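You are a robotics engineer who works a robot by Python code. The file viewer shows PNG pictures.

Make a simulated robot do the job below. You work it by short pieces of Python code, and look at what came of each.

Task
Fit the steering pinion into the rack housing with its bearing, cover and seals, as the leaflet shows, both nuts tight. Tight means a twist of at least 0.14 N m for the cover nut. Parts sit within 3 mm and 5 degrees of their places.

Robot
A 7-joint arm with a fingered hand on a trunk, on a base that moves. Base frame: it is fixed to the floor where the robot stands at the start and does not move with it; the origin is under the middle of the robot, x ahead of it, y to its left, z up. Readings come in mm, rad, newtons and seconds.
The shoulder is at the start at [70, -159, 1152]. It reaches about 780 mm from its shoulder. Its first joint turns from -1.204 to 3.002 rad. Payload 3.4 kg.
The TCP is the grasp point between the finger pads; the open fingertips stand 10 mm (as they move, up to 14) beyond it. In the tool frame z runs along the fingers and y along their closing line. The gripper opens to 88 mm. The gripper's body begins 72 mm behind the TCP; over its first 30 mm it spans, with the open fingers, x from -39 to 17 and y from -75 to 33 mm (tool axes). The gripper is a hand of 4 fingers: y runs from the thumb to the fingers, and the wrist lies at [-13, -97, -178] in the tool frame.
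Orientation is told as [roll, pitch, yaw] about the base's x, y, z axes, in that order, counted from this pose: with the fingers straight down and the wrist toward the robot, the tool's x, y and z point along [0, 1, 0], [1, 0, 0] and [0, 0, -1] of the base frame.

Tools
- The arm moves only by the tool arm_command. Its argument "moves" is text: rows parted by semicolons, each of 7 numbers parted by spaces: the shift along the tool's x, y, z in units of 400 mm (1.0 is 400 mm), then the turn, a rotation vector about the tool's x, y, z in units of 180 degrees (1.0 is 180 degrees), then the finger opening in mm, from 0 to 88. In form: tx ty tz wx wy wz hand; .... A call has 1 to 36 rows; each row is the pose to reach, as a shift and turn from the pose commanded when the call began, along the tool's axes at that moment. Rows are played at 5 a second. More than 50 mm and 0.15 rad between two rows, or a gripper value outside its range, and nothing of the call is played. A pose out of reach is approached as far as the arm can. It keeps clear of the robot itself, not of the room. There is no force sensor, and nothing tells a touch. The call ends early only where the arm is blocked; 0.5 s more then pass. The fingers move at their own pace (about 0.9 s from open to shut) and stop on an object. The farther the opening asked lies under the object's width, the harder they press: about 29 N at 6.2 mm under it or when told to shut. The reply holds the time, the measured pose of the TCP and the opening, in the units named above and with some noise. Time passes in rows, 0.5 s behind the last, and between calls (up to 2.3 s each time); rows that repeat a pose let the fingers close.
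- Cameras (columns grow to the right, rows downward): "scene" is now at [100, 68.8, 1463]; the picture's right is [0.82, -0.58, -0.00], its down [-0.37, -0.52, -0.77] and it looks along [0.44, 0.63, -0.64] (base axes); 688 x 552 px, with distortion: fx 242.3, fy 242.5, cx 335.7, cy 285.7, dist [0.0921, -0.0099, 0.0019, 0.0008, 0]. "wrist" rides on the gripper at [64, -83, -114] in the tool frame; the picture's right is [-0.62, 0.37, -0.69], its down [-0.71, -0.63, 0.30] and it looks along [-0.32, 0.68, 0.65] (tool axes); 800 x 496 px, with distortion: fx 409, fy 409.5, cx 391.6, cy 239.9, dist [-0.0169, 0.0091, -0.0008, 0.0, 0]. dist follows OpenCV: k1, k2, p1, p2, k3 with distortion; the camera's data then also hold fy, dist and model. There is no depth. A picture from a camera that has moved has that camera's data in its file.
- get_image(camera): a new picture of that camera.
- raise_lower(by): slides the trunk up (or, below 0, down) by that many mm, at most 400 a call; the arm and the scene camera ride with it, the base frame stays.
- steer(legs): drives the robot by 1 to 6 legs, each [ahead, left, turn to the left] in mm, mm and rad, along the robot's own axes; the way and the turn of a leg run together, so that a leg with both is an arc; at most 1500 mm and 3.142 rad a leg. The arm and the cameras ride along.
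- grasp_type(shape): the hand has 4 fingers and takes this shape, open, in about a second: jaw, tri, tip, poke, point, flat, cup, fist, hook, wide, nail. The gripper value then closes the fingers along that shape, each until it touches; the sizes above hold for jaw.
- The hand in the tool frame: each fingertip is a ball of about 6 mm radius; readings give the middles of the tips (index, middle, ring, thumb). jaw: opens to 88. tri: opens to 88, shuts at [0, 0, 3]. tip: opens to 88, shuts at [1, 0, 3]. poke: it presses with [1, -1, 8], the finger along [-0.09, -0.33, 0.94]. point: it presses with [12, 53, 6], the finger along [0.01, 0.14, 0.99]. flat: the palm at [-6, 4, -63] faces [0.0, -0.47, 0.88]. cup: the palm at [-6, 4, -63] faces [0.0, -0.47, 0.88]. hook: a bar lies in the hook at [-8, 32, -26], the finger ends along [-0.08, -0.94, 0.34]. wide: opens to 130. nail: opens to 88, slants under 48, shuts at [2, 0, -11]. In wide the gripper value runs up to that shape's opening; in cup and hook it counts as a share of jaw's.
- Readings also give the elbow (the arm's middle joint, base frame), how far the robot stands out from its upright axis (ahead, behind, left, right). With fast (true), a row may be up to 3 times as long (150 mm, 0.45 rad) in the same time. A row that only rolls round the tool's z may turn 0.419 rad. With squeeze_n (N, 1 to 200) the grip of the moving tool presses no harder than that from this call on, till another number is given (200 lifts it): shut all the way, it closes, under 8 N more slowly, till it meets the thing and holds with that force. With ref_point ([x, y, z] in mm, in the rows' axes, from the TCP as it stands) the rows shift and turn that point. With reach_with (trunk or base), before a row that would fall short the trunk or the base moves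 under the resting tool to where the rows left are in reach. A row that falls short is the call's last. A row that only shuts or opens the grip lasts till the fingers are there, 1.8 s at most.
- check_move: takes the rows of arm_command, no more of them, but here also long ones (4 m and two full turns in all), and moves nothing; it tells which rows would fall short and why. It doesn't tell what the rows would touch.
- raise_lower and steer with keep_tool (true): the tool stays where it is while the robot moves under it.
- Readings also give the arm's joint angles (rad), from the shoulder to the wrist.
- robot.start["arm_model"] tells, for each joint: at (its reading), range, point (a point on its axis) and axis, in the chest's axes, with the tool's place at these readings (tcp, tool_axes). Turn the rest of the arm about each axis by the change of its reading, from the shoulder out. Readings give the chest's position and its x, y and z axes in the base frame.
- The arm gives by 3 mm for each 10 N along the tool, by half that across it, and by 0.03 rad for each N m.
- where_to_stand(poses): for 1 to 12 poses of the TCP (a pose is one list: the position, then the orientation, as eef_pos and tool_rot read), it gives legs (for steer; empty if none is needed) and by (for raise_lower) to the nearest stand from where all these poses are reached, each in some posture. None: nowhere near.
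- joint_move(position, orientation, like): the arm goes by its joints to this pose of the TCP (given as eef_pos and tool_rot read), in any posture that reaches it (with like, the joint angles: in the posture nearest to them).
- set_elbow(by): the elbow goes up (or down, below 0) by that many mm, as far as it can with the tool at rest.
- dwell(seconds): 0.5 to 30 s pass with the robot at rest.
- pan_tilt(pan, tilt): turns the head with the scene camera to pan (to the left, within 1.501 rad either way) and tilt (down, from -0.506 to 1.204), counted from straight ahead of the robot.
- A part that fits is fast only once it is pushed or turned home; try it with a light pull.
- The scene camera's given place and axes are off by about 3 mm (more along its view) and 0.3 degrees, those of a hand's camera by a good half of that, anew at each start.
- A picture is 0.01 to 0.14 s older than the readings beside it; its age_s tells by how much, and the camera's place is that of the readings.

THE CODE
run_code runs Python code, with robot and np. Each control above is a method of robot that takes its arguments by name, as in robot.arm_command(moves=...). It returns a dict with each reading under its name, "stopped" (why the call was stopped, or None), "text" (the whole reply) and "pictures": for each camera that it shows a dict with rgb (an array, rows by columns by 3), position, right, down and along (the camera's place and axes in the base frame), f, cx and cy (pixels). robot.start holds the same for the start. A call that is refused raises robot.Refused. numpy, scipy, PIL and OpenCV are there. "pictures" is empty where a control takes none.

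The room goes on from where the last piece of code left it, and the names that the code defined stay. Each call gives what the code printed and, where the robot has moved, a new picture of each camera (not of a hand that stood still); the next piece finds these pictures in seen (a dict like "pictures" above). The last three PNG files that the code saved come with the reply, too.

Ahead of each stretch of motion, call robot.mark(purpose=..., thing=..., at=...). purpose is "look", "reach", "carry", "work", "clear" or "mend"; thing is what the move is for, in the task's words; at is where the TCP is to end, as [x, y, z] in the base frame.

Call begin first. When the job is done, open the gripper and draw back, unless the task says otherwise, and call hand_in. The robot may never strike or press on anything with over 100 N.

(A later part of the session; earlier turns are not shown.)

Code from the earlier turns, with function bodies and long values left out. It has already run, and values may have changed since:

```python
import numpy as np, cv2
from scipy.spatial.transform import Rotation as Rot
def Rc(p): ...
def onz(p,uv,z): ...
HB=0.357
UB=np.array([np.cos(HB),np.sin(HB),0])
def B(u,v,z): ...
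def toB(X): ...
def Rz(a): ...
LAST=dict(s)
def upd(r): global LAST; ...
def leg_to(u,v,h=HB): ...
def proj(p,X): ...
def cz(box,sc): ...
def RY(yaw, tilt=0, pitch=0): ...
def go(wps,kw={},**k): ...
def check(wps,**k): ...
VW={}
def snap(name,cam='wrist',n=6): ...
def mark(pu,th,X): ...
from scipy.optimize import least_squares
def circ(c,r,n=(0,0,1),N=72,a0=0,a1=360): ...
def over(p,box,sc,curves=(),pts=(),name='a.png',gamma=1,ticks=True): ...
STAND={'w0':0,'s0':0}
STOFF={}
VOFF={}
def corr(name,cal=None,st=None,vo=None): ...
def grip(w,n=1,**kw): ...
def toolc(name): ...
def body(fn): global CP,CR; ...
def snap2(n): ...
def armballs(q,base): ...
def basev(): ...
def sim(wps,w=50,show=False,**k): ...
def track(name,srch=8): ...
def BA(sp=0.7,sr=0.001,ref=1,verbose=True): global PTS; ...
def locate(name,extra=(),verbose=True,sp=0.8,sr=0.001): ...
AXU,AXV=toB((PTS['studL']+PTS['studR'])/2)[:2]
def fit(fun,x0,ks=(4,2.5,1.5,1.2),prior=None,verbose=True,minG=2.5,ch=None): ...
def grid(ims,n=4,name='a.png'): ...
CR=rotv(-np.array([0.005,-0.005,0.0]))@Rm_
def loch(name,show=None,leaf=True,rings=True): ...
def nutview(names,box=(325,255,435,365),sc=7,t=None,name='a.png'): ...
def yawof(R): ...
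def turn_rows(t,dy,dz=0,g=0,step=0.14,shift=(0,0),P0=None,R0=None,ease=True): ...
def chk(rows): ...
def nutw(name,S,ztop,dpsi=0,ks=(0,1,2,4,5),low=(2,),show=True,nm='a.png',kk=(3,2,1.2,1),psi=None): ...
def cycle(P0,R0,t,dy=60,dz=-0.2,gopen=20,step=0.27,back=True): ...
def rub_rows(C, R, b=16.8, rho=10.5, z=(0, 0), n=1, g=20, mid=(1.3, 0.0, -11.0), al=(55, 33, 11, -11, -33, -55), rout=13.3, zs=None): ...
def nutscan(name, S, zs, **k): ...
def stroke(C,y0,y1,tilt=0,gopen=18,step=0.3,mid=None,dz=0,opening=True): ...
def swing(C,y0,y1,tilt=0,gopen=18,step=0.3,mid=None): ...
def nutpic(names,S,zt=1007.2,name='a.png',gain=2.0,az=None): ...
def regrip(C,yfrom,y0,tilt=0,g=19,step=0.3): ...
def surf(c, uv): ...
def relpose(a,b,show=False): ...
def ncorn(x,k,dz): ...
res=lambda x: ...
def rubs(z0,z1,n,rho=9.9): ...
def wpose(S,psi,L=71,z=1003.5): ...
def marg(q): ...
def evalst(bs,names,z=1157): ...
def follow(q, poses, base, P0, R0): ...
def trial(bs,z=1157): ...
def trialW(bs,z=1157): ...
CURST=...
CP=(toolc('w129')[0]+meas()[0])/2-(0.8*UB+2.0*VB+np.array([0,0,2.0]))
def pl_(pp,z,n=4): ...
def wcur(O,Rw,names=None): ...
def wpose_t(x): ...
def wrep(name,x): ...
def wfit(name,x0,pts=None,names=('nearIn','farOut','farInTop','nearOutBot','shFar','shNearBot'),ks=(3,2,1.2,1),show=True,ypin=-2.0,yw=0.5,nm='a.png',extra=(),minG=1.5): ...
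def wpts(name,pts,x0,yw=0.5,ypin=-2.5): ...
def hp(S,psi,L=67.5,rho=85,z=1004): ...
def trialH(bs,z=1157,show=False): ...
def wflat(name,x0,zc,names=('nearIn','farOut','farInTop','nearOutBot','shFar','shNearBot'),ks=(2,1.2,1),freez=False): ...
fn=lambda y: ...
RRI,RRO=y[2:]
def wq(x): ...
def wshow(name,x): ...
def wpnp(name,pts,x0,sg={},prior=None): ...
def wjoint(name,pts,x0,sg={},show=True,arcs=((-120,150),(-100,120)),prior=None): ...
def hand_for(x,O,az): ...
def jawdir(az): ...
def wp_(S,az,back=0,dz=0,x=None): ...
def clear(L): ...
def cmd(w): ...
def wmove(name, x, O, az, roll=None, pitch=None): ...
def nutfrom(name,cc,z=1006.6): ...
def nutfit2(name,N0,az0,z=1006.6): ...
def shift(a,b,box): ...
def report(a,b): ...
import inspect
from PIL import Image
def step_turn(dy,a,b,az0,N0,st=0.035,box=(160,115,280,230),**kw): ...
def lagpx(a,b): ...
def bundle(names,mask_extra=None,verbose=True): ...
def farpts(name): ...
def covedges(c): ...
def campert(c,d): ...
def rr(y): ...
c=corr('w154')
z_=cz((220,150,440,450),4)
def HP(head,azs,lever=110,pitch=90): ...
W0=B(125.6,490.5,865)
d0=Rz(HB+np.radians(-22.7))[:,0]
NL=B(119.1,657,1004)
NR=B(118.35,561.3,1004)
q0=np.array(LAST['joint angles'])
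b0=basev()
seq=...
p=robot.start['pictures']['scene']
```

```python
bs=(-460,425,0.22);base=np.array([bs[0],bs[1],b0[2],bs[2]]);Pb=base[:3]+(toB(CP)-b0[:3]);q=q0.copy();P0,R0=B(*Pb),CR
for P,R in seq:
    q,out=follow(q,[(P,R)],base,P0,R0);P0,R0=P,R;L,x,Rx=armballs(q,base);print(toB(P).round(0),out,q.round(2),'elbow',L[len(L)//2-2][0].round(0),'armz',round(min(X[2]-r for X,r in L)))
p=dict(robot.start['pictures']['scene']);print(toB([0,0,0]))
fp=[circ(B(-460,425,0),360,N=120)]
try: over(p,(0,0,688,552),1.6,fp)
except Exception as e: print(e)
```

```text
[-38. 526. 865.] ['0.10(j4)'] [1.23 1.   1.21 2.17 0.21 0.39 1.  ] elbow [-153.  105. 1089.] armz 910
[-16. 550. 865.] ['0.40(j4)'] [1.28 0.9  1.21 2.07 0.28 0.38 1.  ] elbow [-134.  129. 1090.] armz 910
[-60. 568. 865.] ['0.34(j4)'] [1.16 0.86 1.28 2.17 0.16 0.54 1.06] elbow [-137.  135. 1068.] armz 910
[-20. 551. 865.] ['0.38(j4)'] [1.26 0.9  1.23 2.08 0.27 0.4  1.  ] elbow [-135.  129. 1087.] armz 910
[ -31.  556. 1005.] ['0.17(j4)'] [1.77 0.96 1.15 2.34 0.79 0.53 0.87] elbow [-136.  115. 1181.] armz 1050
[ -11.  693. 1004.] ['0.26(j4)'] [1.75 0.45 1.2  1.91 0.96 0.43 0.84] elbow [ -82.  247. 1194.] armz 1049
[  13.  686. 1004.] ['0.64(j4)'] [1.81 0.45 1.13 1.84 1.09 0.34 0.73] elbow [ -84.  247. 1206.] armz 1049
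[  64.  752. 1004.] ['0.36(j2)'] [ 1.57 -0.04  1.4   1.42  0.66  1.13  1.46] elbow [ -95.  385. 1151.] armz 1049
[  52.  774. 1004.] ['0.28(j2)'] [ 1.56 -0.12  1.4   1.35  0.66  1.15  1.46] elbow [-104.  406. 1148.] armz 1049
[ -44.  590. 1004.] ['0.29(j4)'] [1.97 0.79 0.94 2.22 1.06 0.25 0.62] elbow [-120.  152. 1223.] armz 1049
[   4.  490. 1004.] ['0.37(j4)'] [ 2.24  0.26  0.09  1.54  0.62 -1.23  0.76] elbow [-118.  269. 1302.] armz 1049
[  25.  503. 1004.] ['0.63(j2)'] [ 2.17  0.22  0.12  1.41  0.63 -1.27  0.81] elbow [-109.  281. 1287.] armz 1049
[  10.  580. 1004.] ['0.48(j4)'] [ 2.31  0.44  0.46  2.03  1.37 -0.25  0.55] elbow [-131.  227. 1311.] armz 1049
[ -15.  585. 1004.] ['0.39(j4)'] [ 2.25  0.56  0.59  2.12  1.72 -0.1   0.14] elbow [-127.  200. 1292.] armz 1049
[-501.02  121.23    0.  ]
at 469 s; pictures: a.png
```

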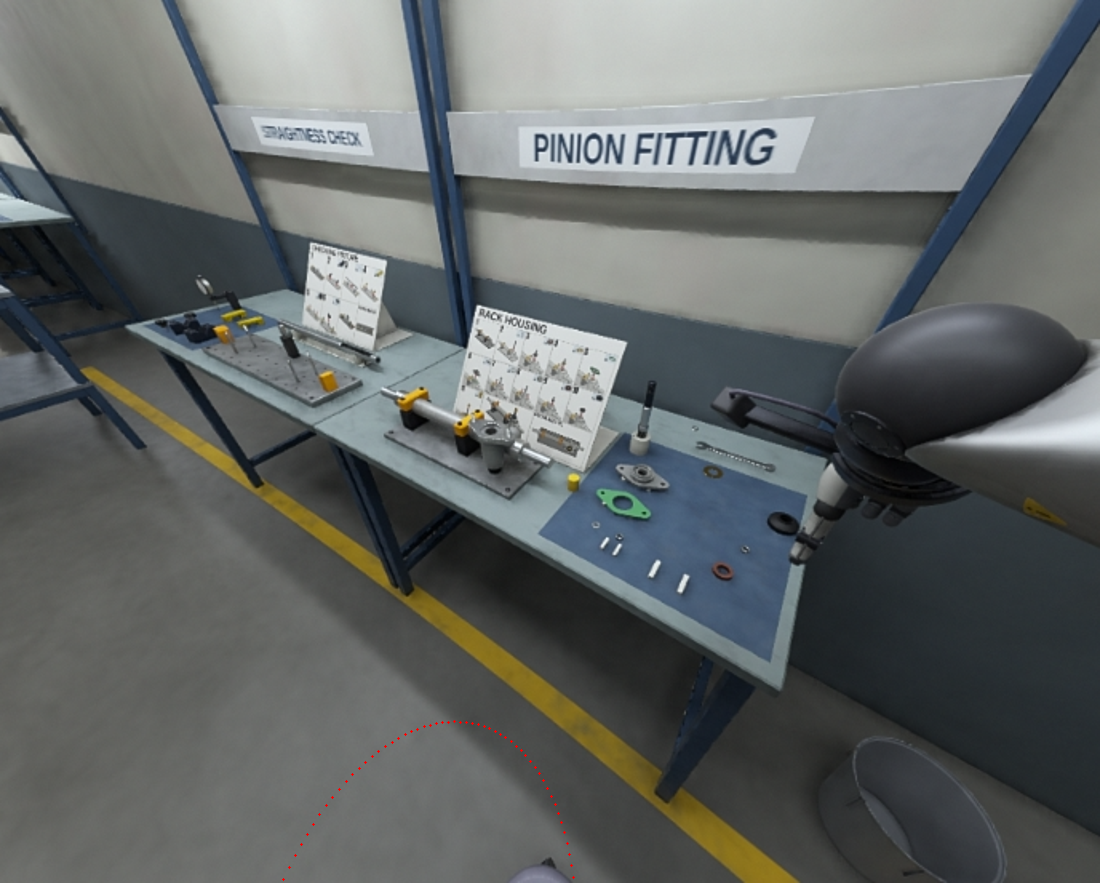

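```python
mark('mend','wrench',CP-264*UB)
body(lambda:robot.steer(legs=[leg_to(-460,425,HB+0.22)]))
CURST+=1;STOFF[CURST]=np.zeros(3)
upd(robot.grasp_type(shape='tri'));CG=88
snap2('156')
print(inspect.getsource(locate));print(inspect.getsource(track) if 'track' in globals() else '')
print({k:toB(v).round(1).tolist() for k,v in PTS.items()})
```

```text
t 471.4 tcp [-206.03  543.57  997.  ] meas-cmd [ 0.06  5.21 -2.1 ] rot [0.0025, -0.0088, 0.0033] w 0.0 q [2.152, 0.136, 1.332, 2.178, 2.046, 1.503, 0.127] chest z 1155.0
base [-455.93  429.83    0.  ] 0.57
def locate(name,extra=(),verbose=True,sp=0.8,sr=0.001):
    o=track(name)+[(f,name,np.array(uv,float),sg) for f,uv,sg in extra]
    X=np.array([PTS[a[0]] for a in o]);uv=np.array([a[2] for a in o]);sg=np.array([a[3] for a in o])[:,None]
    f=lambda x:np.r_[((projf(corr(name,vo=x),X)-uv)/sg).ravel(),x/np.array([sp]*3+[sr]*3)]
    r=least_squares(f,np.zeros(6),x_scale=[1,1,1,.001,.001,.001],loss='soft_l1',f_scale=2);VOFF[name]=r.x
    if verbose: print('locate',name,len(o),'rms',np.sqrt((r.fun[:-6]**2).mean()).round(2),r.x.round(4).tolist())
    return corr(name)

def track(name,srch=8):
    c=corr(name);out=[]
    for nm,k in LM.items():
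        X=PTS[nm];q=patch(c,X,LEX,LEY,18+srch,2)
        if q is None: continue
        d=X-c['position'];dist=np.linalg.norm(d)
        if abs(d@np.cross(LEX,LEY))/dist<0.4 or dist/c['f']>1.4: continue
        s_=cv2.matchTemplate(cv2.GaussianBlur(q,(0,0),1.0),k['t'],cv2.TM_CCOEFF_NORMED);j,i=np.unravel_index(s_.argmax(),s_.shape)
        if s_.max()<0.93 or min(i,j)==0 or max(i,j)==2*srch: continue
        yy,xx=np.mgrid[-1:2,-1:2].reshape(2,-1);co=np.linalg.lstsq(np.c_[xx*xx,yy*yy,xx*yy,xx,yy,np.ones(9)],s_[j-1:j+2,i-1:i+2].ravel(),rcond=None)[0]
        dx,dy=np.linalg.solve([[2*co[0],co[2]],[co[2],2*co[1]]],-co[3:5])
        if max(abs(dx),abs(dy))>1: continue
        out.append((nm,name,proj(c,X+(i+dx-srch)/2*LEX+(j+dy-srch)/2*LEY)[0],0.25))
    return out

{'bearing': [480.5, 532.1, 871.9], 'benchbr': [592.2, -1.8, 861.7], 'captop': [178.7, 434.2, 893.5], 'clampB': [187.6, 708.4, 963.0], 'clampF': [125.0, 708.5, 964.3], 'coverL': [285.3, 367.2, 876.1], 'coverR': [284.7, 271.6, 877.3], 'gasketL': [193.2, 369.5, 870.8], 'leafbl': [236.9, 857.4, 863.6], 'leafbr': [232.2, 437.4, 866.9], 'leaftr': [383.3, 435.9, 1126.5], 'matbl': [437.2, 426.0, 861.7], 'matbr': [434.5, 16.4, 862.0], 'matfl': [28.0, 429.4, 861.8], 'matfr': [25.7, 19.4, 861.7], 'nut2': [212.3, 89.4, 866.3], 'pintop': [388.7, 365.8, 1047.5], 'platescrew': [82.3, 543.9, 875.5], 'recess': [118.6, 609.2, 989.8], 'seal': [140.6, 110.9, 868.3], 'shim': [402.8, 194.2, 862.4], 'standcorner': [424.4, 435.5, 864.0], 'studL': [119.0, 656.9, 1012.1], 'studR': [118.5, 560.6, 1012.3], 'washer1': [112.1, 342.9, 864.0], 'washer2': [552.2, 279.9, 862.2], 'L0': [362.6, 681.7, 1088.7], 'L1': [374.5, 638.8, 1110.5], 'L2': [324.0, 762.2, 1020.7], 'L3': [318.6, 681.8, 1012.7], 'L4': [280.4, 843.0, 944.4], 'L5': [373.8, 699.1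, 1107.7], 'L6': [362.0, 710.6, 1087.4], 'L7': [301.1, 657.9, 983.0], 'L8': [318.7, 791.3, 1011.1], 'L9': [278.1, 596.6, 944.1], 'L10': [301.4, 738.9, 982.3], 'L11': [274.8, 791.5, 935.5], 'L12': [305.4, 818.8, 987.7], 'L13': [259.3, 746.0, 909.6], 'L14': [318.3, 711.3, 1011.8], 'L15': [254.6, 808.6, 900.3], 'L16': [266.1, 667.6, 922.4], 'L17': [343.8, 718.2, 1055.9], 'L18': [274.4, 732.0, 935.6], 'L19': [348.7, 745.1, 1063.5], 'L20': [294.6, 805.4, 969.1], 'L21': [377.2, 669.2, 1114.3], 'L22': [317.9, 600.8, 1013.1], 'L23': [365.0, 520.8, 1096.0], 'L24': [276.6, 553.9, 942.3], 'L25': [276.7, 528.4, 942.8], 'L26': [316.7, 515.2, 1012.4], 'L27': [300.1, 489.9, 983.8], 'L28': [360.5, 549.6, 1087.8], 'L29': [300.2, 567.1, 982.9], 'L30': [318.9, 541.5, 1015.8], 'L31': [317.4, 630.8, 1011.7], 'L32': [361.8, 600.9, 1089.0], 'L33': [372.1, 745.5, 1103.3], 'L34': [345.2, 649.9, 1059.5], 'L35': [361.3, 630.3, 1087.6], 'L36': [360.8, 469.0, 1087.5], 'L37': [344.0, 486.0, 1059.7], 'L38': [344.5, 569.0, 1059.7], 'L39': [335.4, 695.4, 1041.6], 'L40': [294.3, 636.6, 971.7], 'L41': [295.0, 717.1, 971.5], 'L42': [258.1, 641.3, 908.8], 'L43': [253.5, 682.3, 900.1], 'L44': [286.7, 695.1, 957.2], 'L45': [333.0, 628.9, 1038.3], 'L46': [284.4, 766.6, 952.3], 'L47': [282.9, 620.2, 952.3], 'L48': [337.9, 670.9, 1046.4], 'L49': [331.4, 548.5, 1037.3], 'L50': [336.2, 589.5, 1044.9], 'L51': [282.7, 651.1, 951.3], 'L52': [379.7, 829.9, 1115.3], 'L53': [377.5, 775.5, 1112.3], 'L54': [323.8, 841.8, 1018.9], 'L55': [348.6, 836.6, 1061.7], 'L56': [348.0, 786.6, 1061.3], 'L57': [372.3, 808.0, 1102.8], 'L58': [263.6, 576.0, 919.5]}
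at 473 s; pictures: scene, wrist
```

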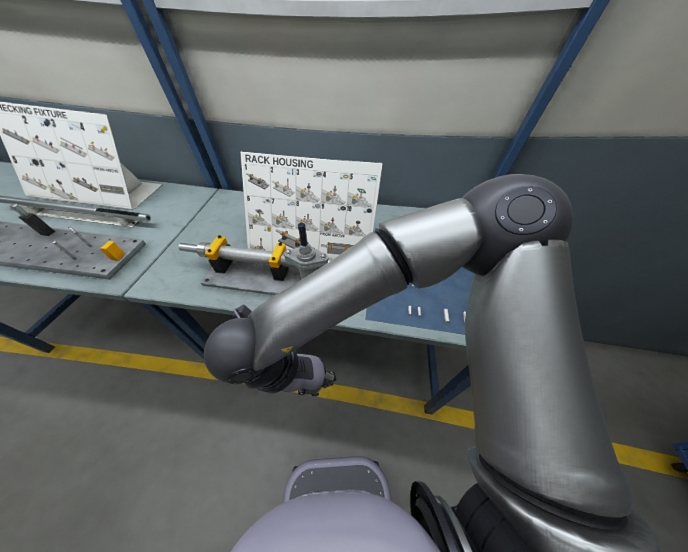

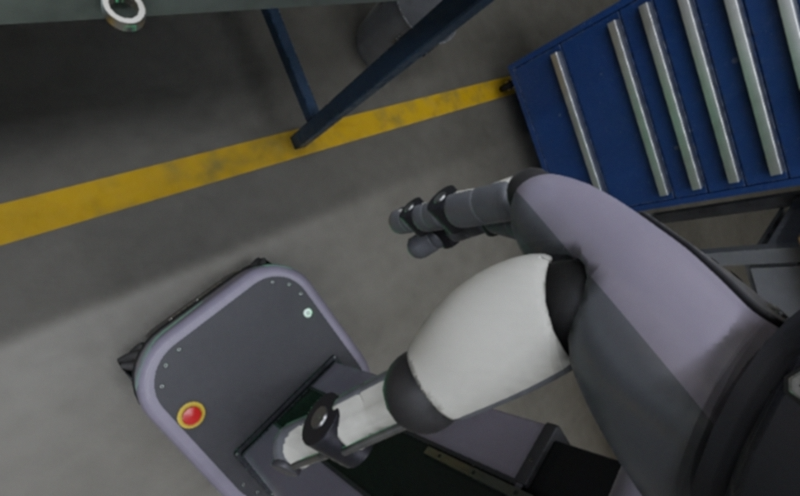

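```python
c=corr('s156')
over(c,(170,140,420,340),5,pts=[PTS[k] for k in ('leaftr','clampF','studL','studR')]+[B(AXU,AXV,1098.4)],curves=[np.array([B(-1.5,v,861) for v in range(100,1100,10)])])
over(corr('w156'),(40,0,240,80),6,curves=[np.array([B(-1.5,v,861) for v in range(450,650,2)]),circ(B(-15,546,869),10)],name='b.png')
Rg=RY(-112.7,0,90);RING=B(-15,547,868)
Ppre=RING-35*Rg[:,2]-15*Rg[:,0];print(toB(Ppre))
wp=[(Ppre,Rg,36)];check(wp);sim(wp)
```

```text
[-42.34 520.5  868.  ]
14 rows: every row is in reach
fingertips at the last pose, as now bent (base frame): [[299.0, 542.0, 817.0], [283.0, 544.0, 817.0], [267.0, 494.0, 873.0], [290.0, 541.0, 917.0]]
min clear arm(leaf,obj) hand(leaf,obj) armz [325 262 257 164  52] ikerr 0 q [1.24 1.04 1.2  2.2  0.21 0.39 0.98]
at 473 s; pictures: scene, wrist, a.png, b.png
```

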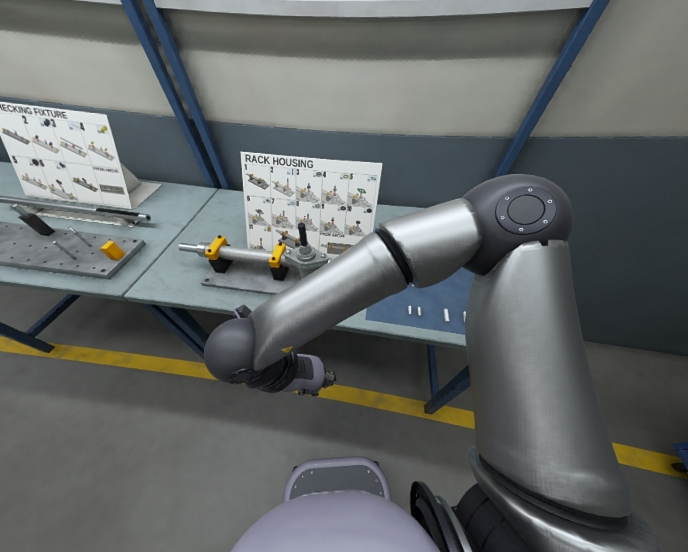

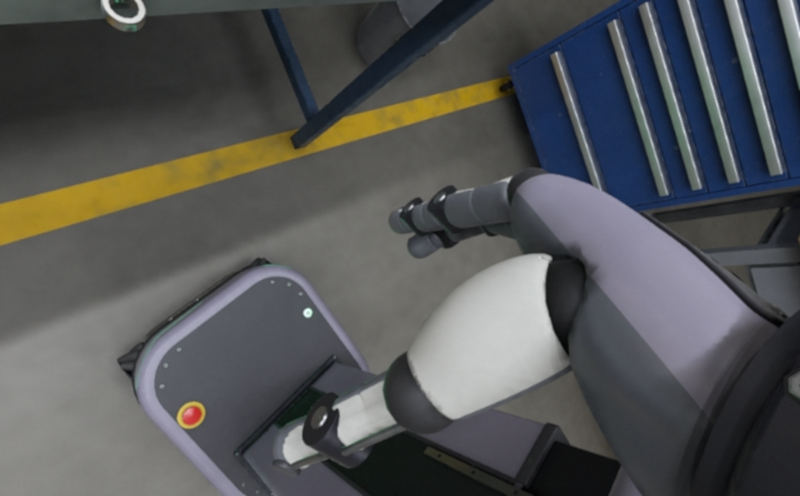

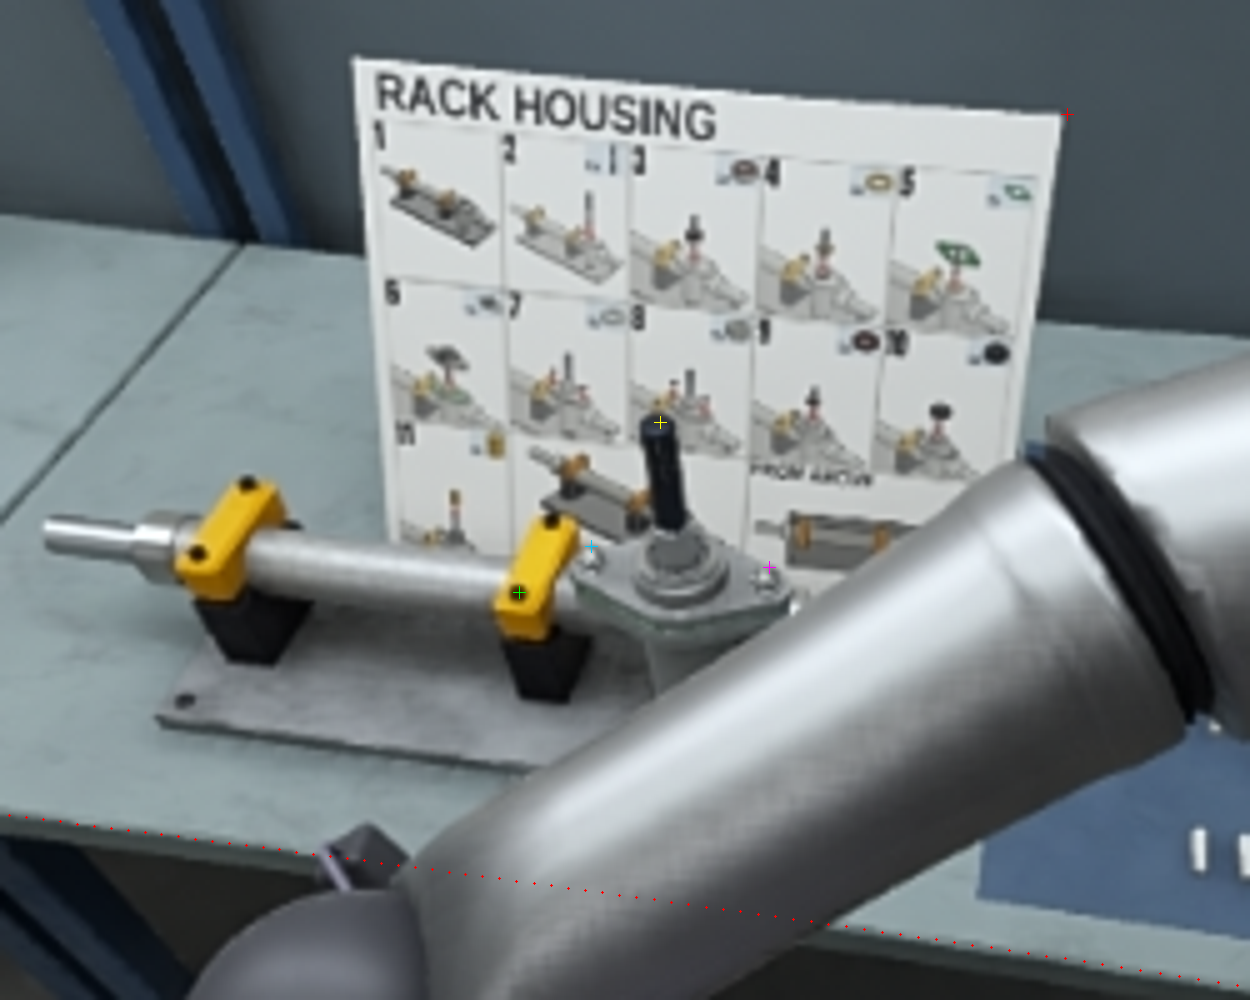

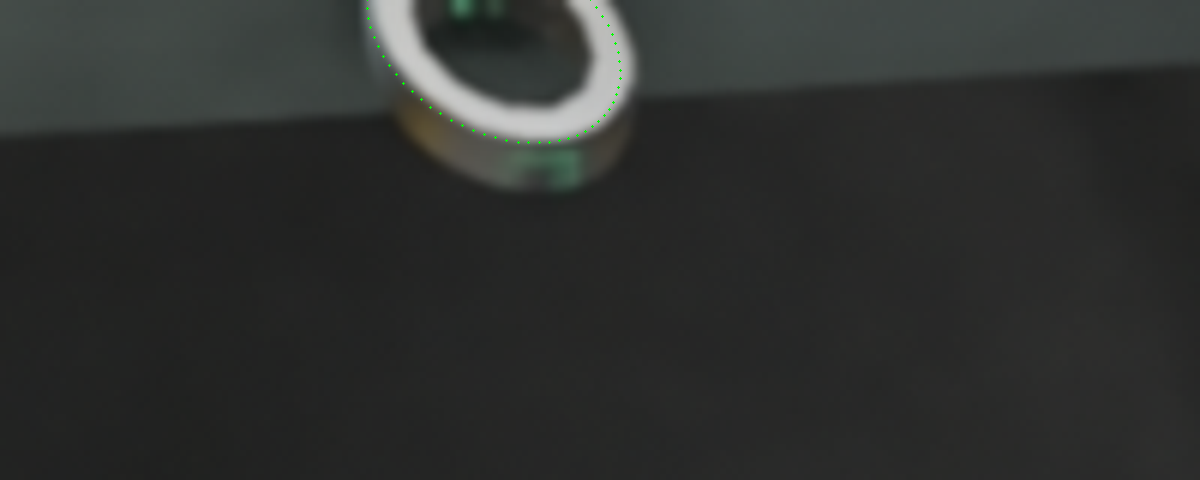

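```python
mark('mend','wrench',Ppre)
go(wp);snap2('157')
c=corr('w157')
over(c,(0,0,800,496),1.7,curves=[np.array([B(-1.5,v,861) for v in range(400,800,4)]),circ(B(-15,546,869),10),np.array([W0-d0*s+[0,0,0.8] for s in range(0,140,3)])],gamma=0.8)
```

```text
t 475.9 tcp [-41.6 526.  867.7] meas-cmd [ 0.74  5.5  -0.3 ] rot [0.0036, -0.008, 0.002] w 34.6 q [1.236, 1.019, 1.208, 2.19, 0.19, 0.398, 0.995] chest z 1155.9
at 476 s; pictures: scene, wrist, a.png
```

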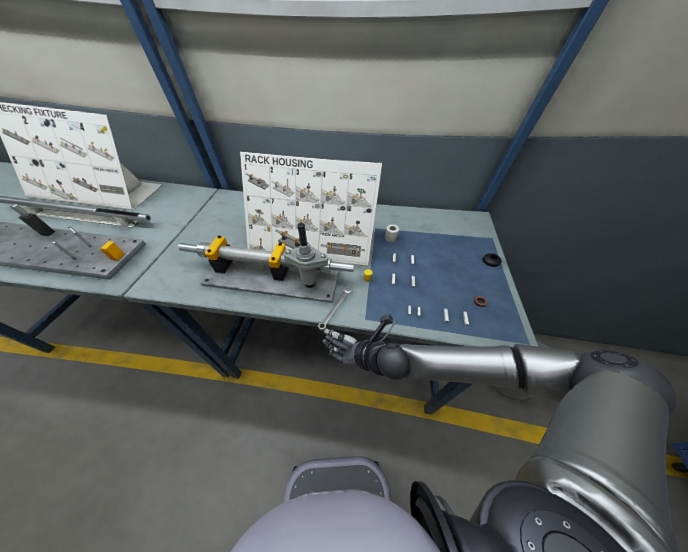

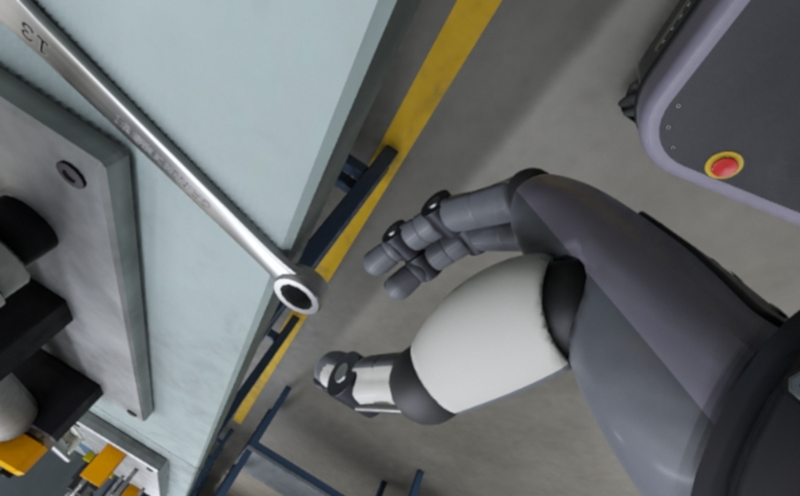

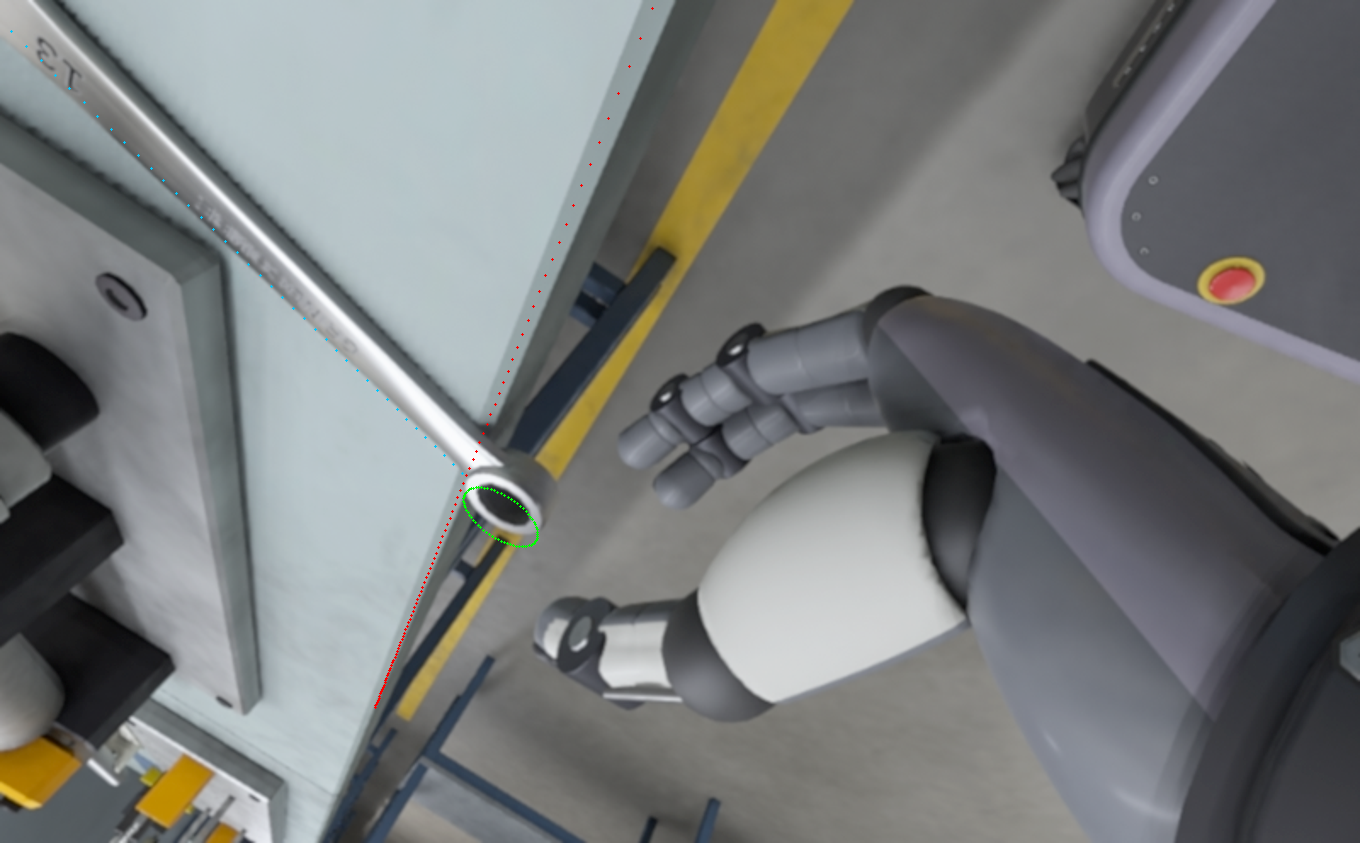

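```python
grid([over(corr('w157'),(255,245,335,325),9,name=None,gamma=0.8),over(corr('w154'),(248,372,328,452),9,name=None,gamma=0.8),over(corr('w157'),(50,130,140,220),8,name=None,gamma=0.9),over(corr('w154'),(200,240,290,330),8,name=None,gamma=0.9)],2)
over(corr('w157'),(0,0,240,230),5,name='b.png',gamma=1.2)
print(RRI,RRO);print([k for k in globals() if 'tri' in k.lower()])
```

```text
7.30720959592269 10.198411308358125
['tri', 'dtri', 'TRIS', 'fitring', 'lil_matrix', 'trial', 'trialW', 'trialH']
at 476 s; pictures: a.png, b.png
```

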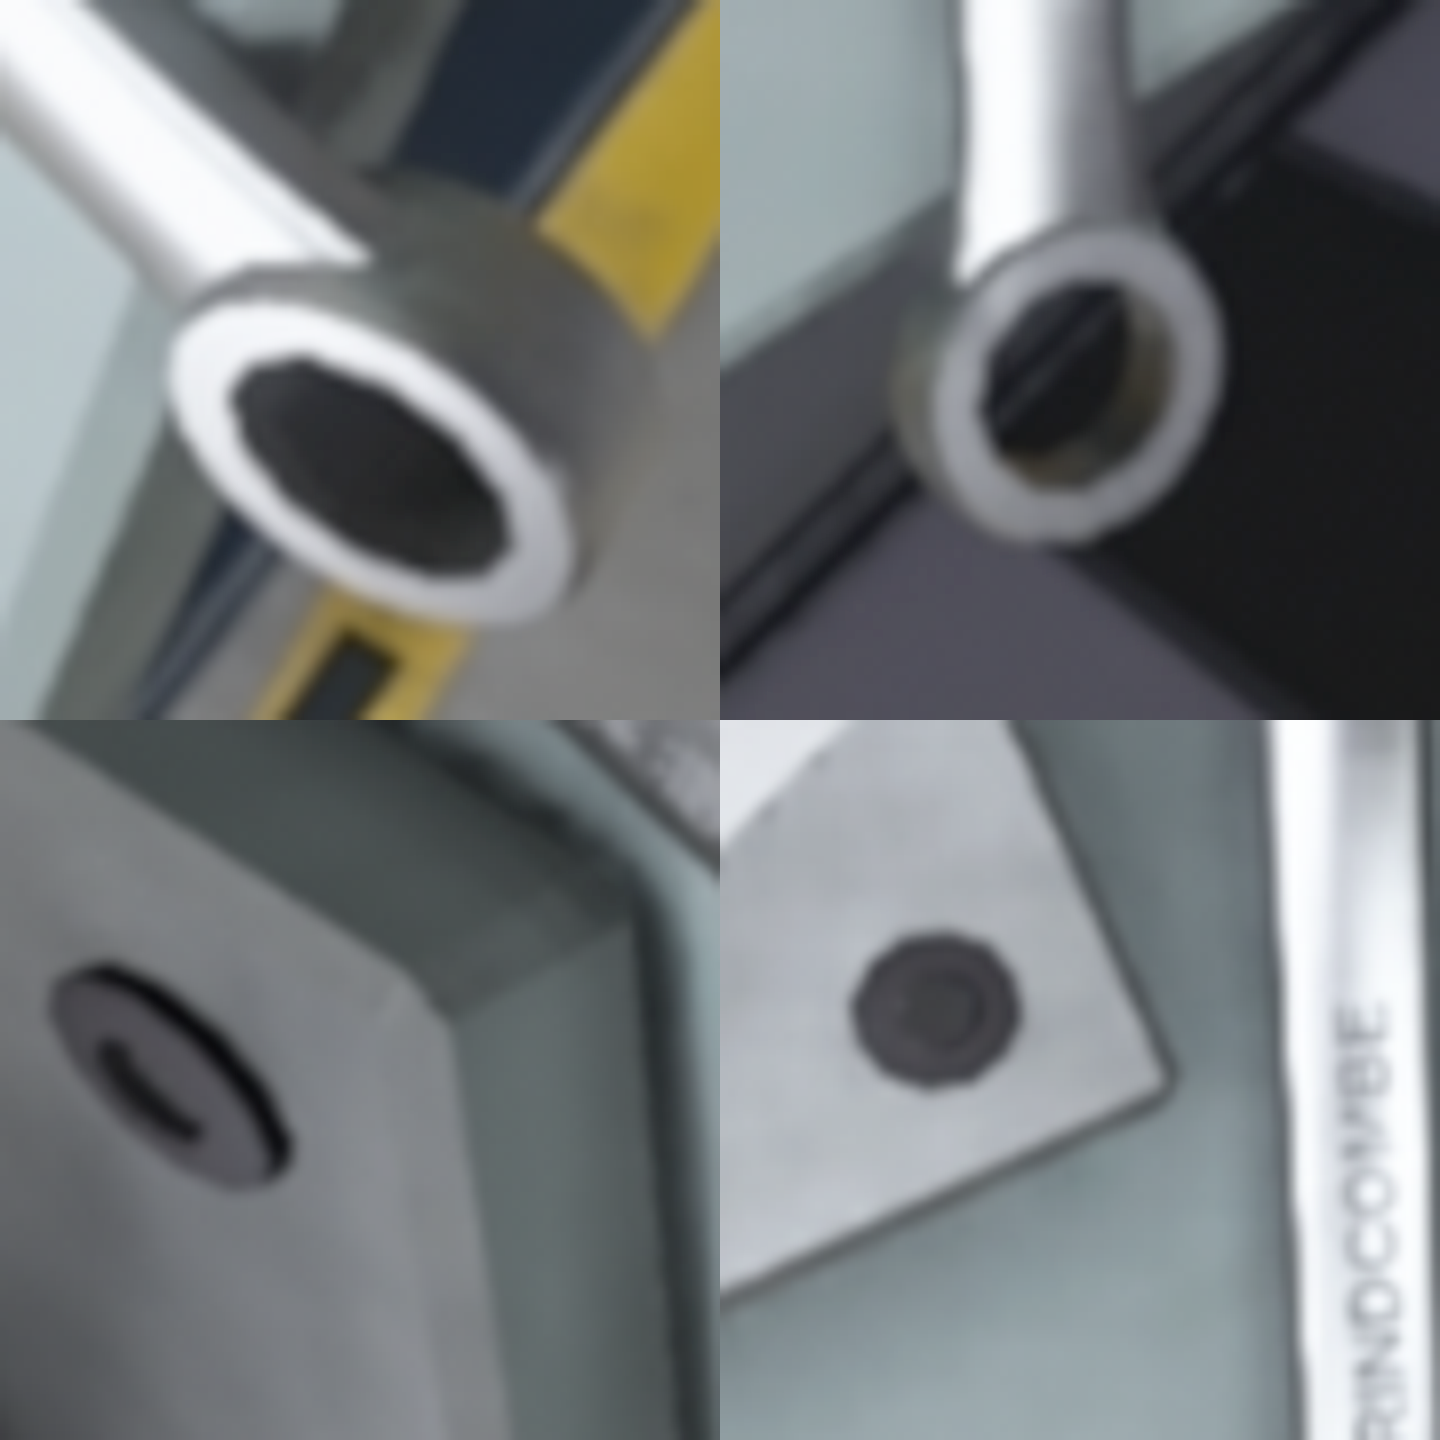

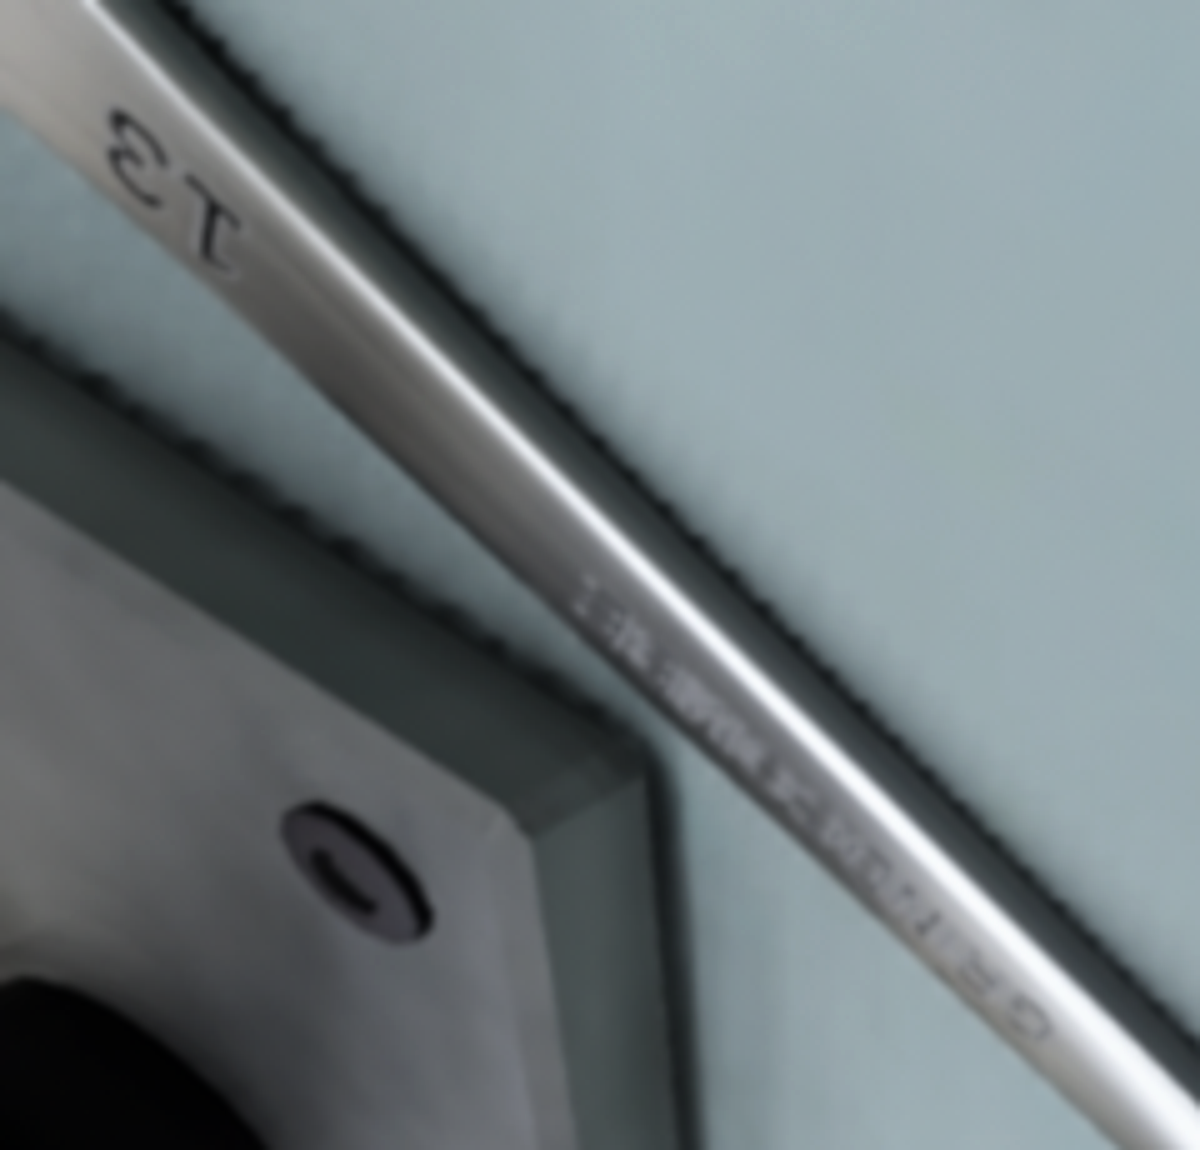

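```python
c4=corr('w154');c7=corr('w157');z_=cz((220,150,440,450),4)
ob=[((226.6,275.9),(70.2,174.3),875.6),((287.3,414.3),(295.6,295.9),867.4),(z_(234,297),(26.2,31.6),865.8),(z_(237,330),(41,43.6),865.8),(z_(241,512),(119,120.6),865.5),(z_(254,742),(204.6,203.6),865.3)]
def rr(y):
    c=campert(c7,y[:6]);r=[y[:3]/3,y[3:6]/0.004]
    for i,(a,b,zz) in enumerate(ob):
        r+=[(proj(c,onz(c4,a,zz+y[6]+y[7+i]))[0]-b)/(0.5 if i<2 else 1.0),[y[7+i]/0.4]]
    r.append([y[6]/0.5]);return np.concatenate(r)
o=least_squares(rr,np.zeros(13));print(o.x.round(3),o.fun.round(1))
c=campert(c7,o.x[:6]);RT=onz(c4,ob[1][0],ob[1][2]+o.x[6]+o.x[8]);print('ring top',toB(RT))
# ring size check
y=fit(lambda y:[(c,circ(B(*y[:3]),RRO,N=60),0),(c,circ(B(*y[:3]),RRI,N=60),0),(c4,circ(B(*y[:3]),RRO,N=60),0),(c4,circ(B(*y[:3]),RRI,N=60),0)],toB(RT),ks=(1.5,1,1))
vo=np.zeros(6);vo[:3]=Rc(c7).T@o.x[:3];vo[3:]=o.x[3:6];VOFF['w157']=vo
P,R=toolc('w157');print('tool',toB(P),'off',toB(P)-toB(CP),Rot.from_matrix(R@CR.T).as_rotvec(),'ring in tool',R.T@(RT-P))
for uv in [(377,0),(269,275),(394,0),(276,285)]: print(toB(onz(c,uv,861)),toB(onz(c,uv,858)))
print(LAST['fingertips'])
```

```text
[-0.74 -0.13  0.68 -0.   -0.    0.   -0.01  0.03 -0.32  0.06 -0.07  0.1   0.19] [-0.2 -0.   0.2 -0.1 -0.   0.3  0.1  0.1  0.1 -0.2  0.3 -0.8 -0.9 -1.5  0.1  0.6  1.  -0.2  1.   1.1  0.3 -0.4 -1.4  0.5 -0. ]
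ring top [-14.36 544.67 867.07]
fit [-14.46, 544.69, 867.19] n [(59, 60), (41, 60), (44, 60), (52, 60)] med 0.24 sd [0.03, 0.05, 0.04]
tool [-41.41 525.47 867.98] off [ 0.94  4.97 -0.02] [ 0.   -0.01  0.  ] ring in tool [17.62  1.13 28.09]
[ -0.47 432.43 861.  ] [  0.42 433.64 858.  ]
[  0.73 552.56 861.  ] [  1.66 557.78 858.  ]
[ -3.84 430.46 861.  ] [ -3.06 431.6  858.  ]
[ -3.7  556.48 861.  ] [ -2.92 561.82 858.  ]
[[7.2, 23.2, 3.0], [-6.9, 24.3, 4.1], [-21.0, -5.7, -45.7], [0.0, -24.4, 2.6]]
at 476 s; pictures: none, as the robot has not moved
```

```python
OF=toolc('w157')[0]-CP
RM=B(-14.4,544.7,863.3);Pg=RM-3.5*Rg[:,0]-5.5*Rg[:,2]-OF
mark('mend','wrench',Pg)
go([(Pg-10*Rg[:,2],Rg,26),(Pg,Rg,24)],step=14,blend=8,acc=2)
grip(0,squeeze_n=4);print(LAST['fingertips'])
snap2('158');over(corr('w158'),(150,150,500,430),3.5,gamma=0.8,curves=[circ(RT,10.2)])
```

```text
t 477.4 tcp [-18.52 542.69 863.5 ] meas-cmd [2.17 6.68 0.18] rot [0.0033, -0.0071, 0.001] w 25.9 q [1.265, 0.937, 1.204, 2.091, 0.239, 0.368, 0.997] chest z 1155.9
t 479.0 tcp [-18.58 542.82 863.4 ] meas-cmd [2.11 6.81 0.08] rot [0.0024, -0.0063, 0.006] w 3.9 q [1.265, 0.935, 1.203, 2.091, 0.241, 0.37, 0.997] chest z 1155.9
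[[6.9, 8.1, 3.5], [-7.1, 9.2, 4.4], [-21.7, -5.7, -49.2], [1.2, -6.9, 1.7]]
at 479 s; pictures: scene, wrist, a.png
```

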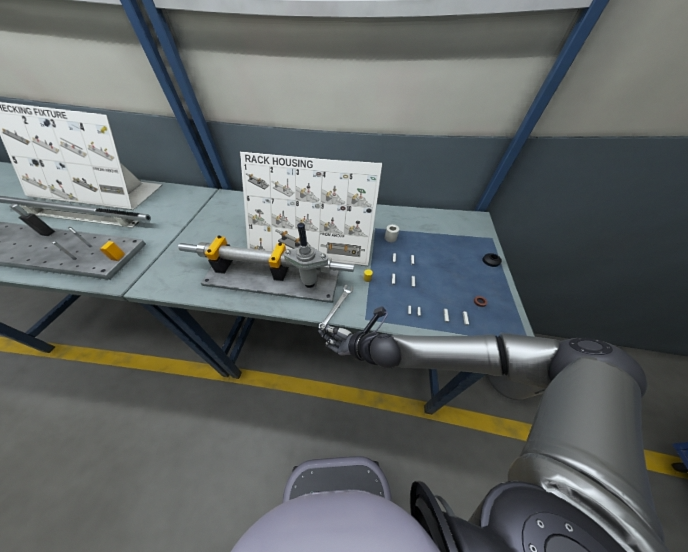

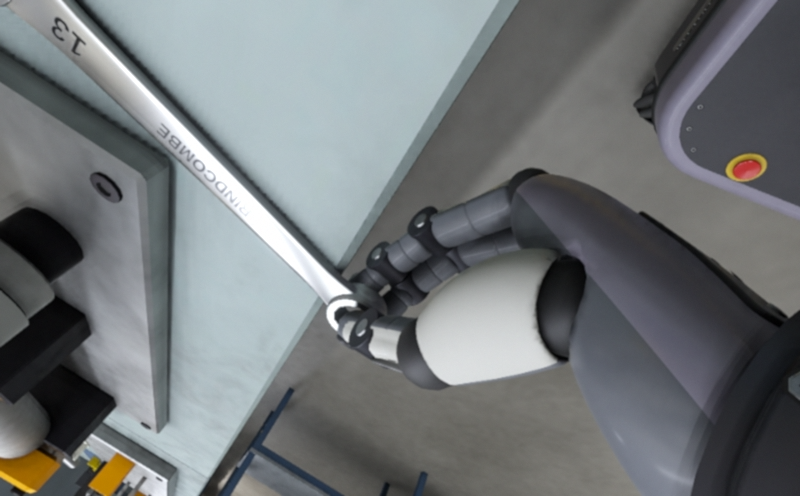

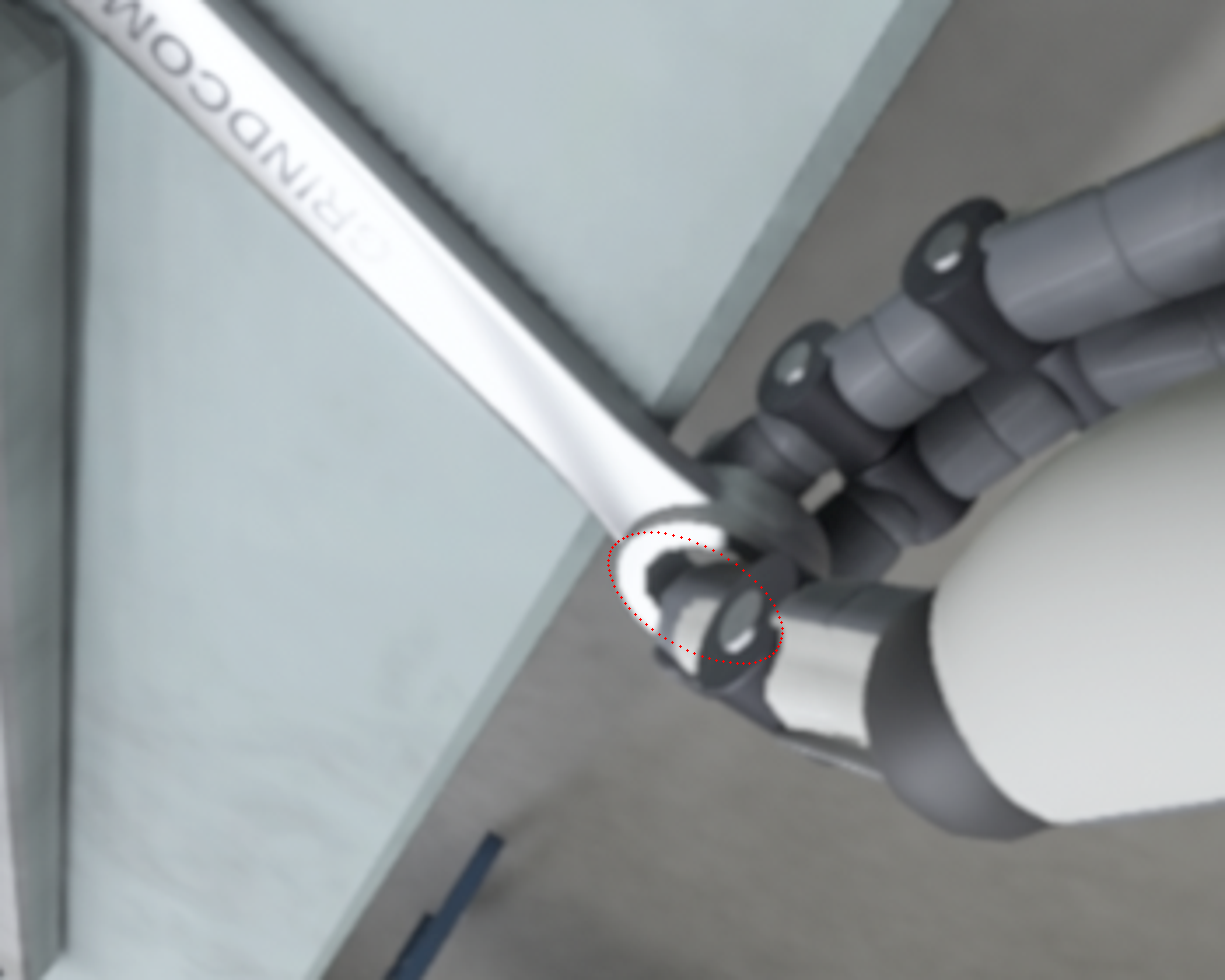

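```python
c=corr('w158')
for a,b,zz in ob[2:]: print(proj(c,onz(c4,a,zz))[0].round(1),proj(c,onz(c4,a,zz)+[0,0,5])[0].round(1))
print(proj(c,PTS['platescrew']))
Pd=CP-48*Rg[:,0]-1.5*Rg[:,2]+[0,0,0.5]
mark('mend','wrench',Pd)
go([(Pd,Rg,0)],step=14,acc=2)
snap2('159');print(LAST['fingertips'])
```

```text
[62.1 30.1] [45.  35.1]
[79.3 46.6] [63.  52.1]
[163.7 131.7] [151.1 139.2]
[253.2 219.7] [243.9 228.8]
[[103.18 186.77]]
t 480.7 tcp [-63.54 558.2  861.6 ] meas-cmd [ 2.01  5.06 -2.22] rot [0.0017, -0.0045, 0.004] w 5.0 q [1.148, 0.909, 1.26, 2.206, 0.115, 0.531, 1.059] chest z 1155.9
[[7.1, 6.8, 3.9], [-6.4, 8.1, 4.6], [-21.5, -5.2, -50.0], [1.1, -7.9, 2.7]]
at 481 s; pictures: scene, wrist
```

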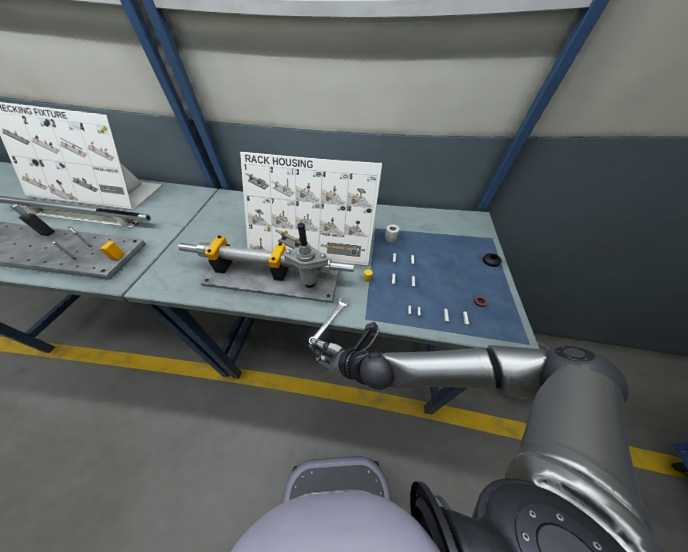

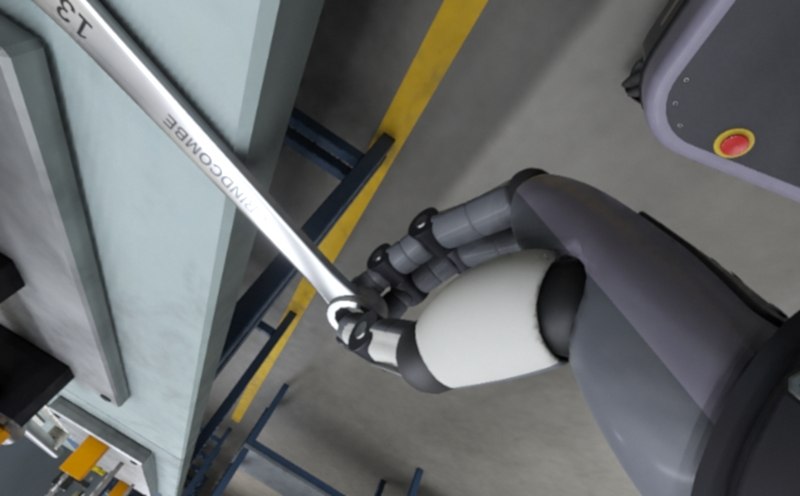

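```python
c=corr('w159');P,R=toolc('w159')
over(c,(20,0,300,260),4.5,gamma=1.0)
for nm,uv in [('three',(66,10)),('one',(82,29)),('E',(169,123)),('G',(258,218)),('edge',(250,80)),('edge2',(222,230))]:
    for zz in (865.5,868): print(nm,zz,toB(onz(c,uv,zz if nm[0]!='e' else 861)).round(1),end='   ')
    print()
print(toB(P))
```

```text
three 865.5 [ 51.9 508.6 865.5]   three 868 [ 48.7 506.1 868. ]   
one 865.5 [ 47.4 511.3 865.5]   one 868 [ 44.4 508.7 868. ]   
E 865.5 [ 19.6 524.5 865.5]   E 868 [ 17.5 521.4 868. ]   
G 865.5 [-14.8 540.2 865.5]   G 868 [-15.9 536.7 868. ]   
edge 865.5 [ -0.9 497.4 861. ]   edge 868 [ -0.9 497.4 861. ]   
edge2 865.5 [ -0.3 565.9 861. ]   edge2 868 [ -0.3 565.9 861. ]   
[-63.87 557.77 862.37]
at 481 s; pictures: a.png
```

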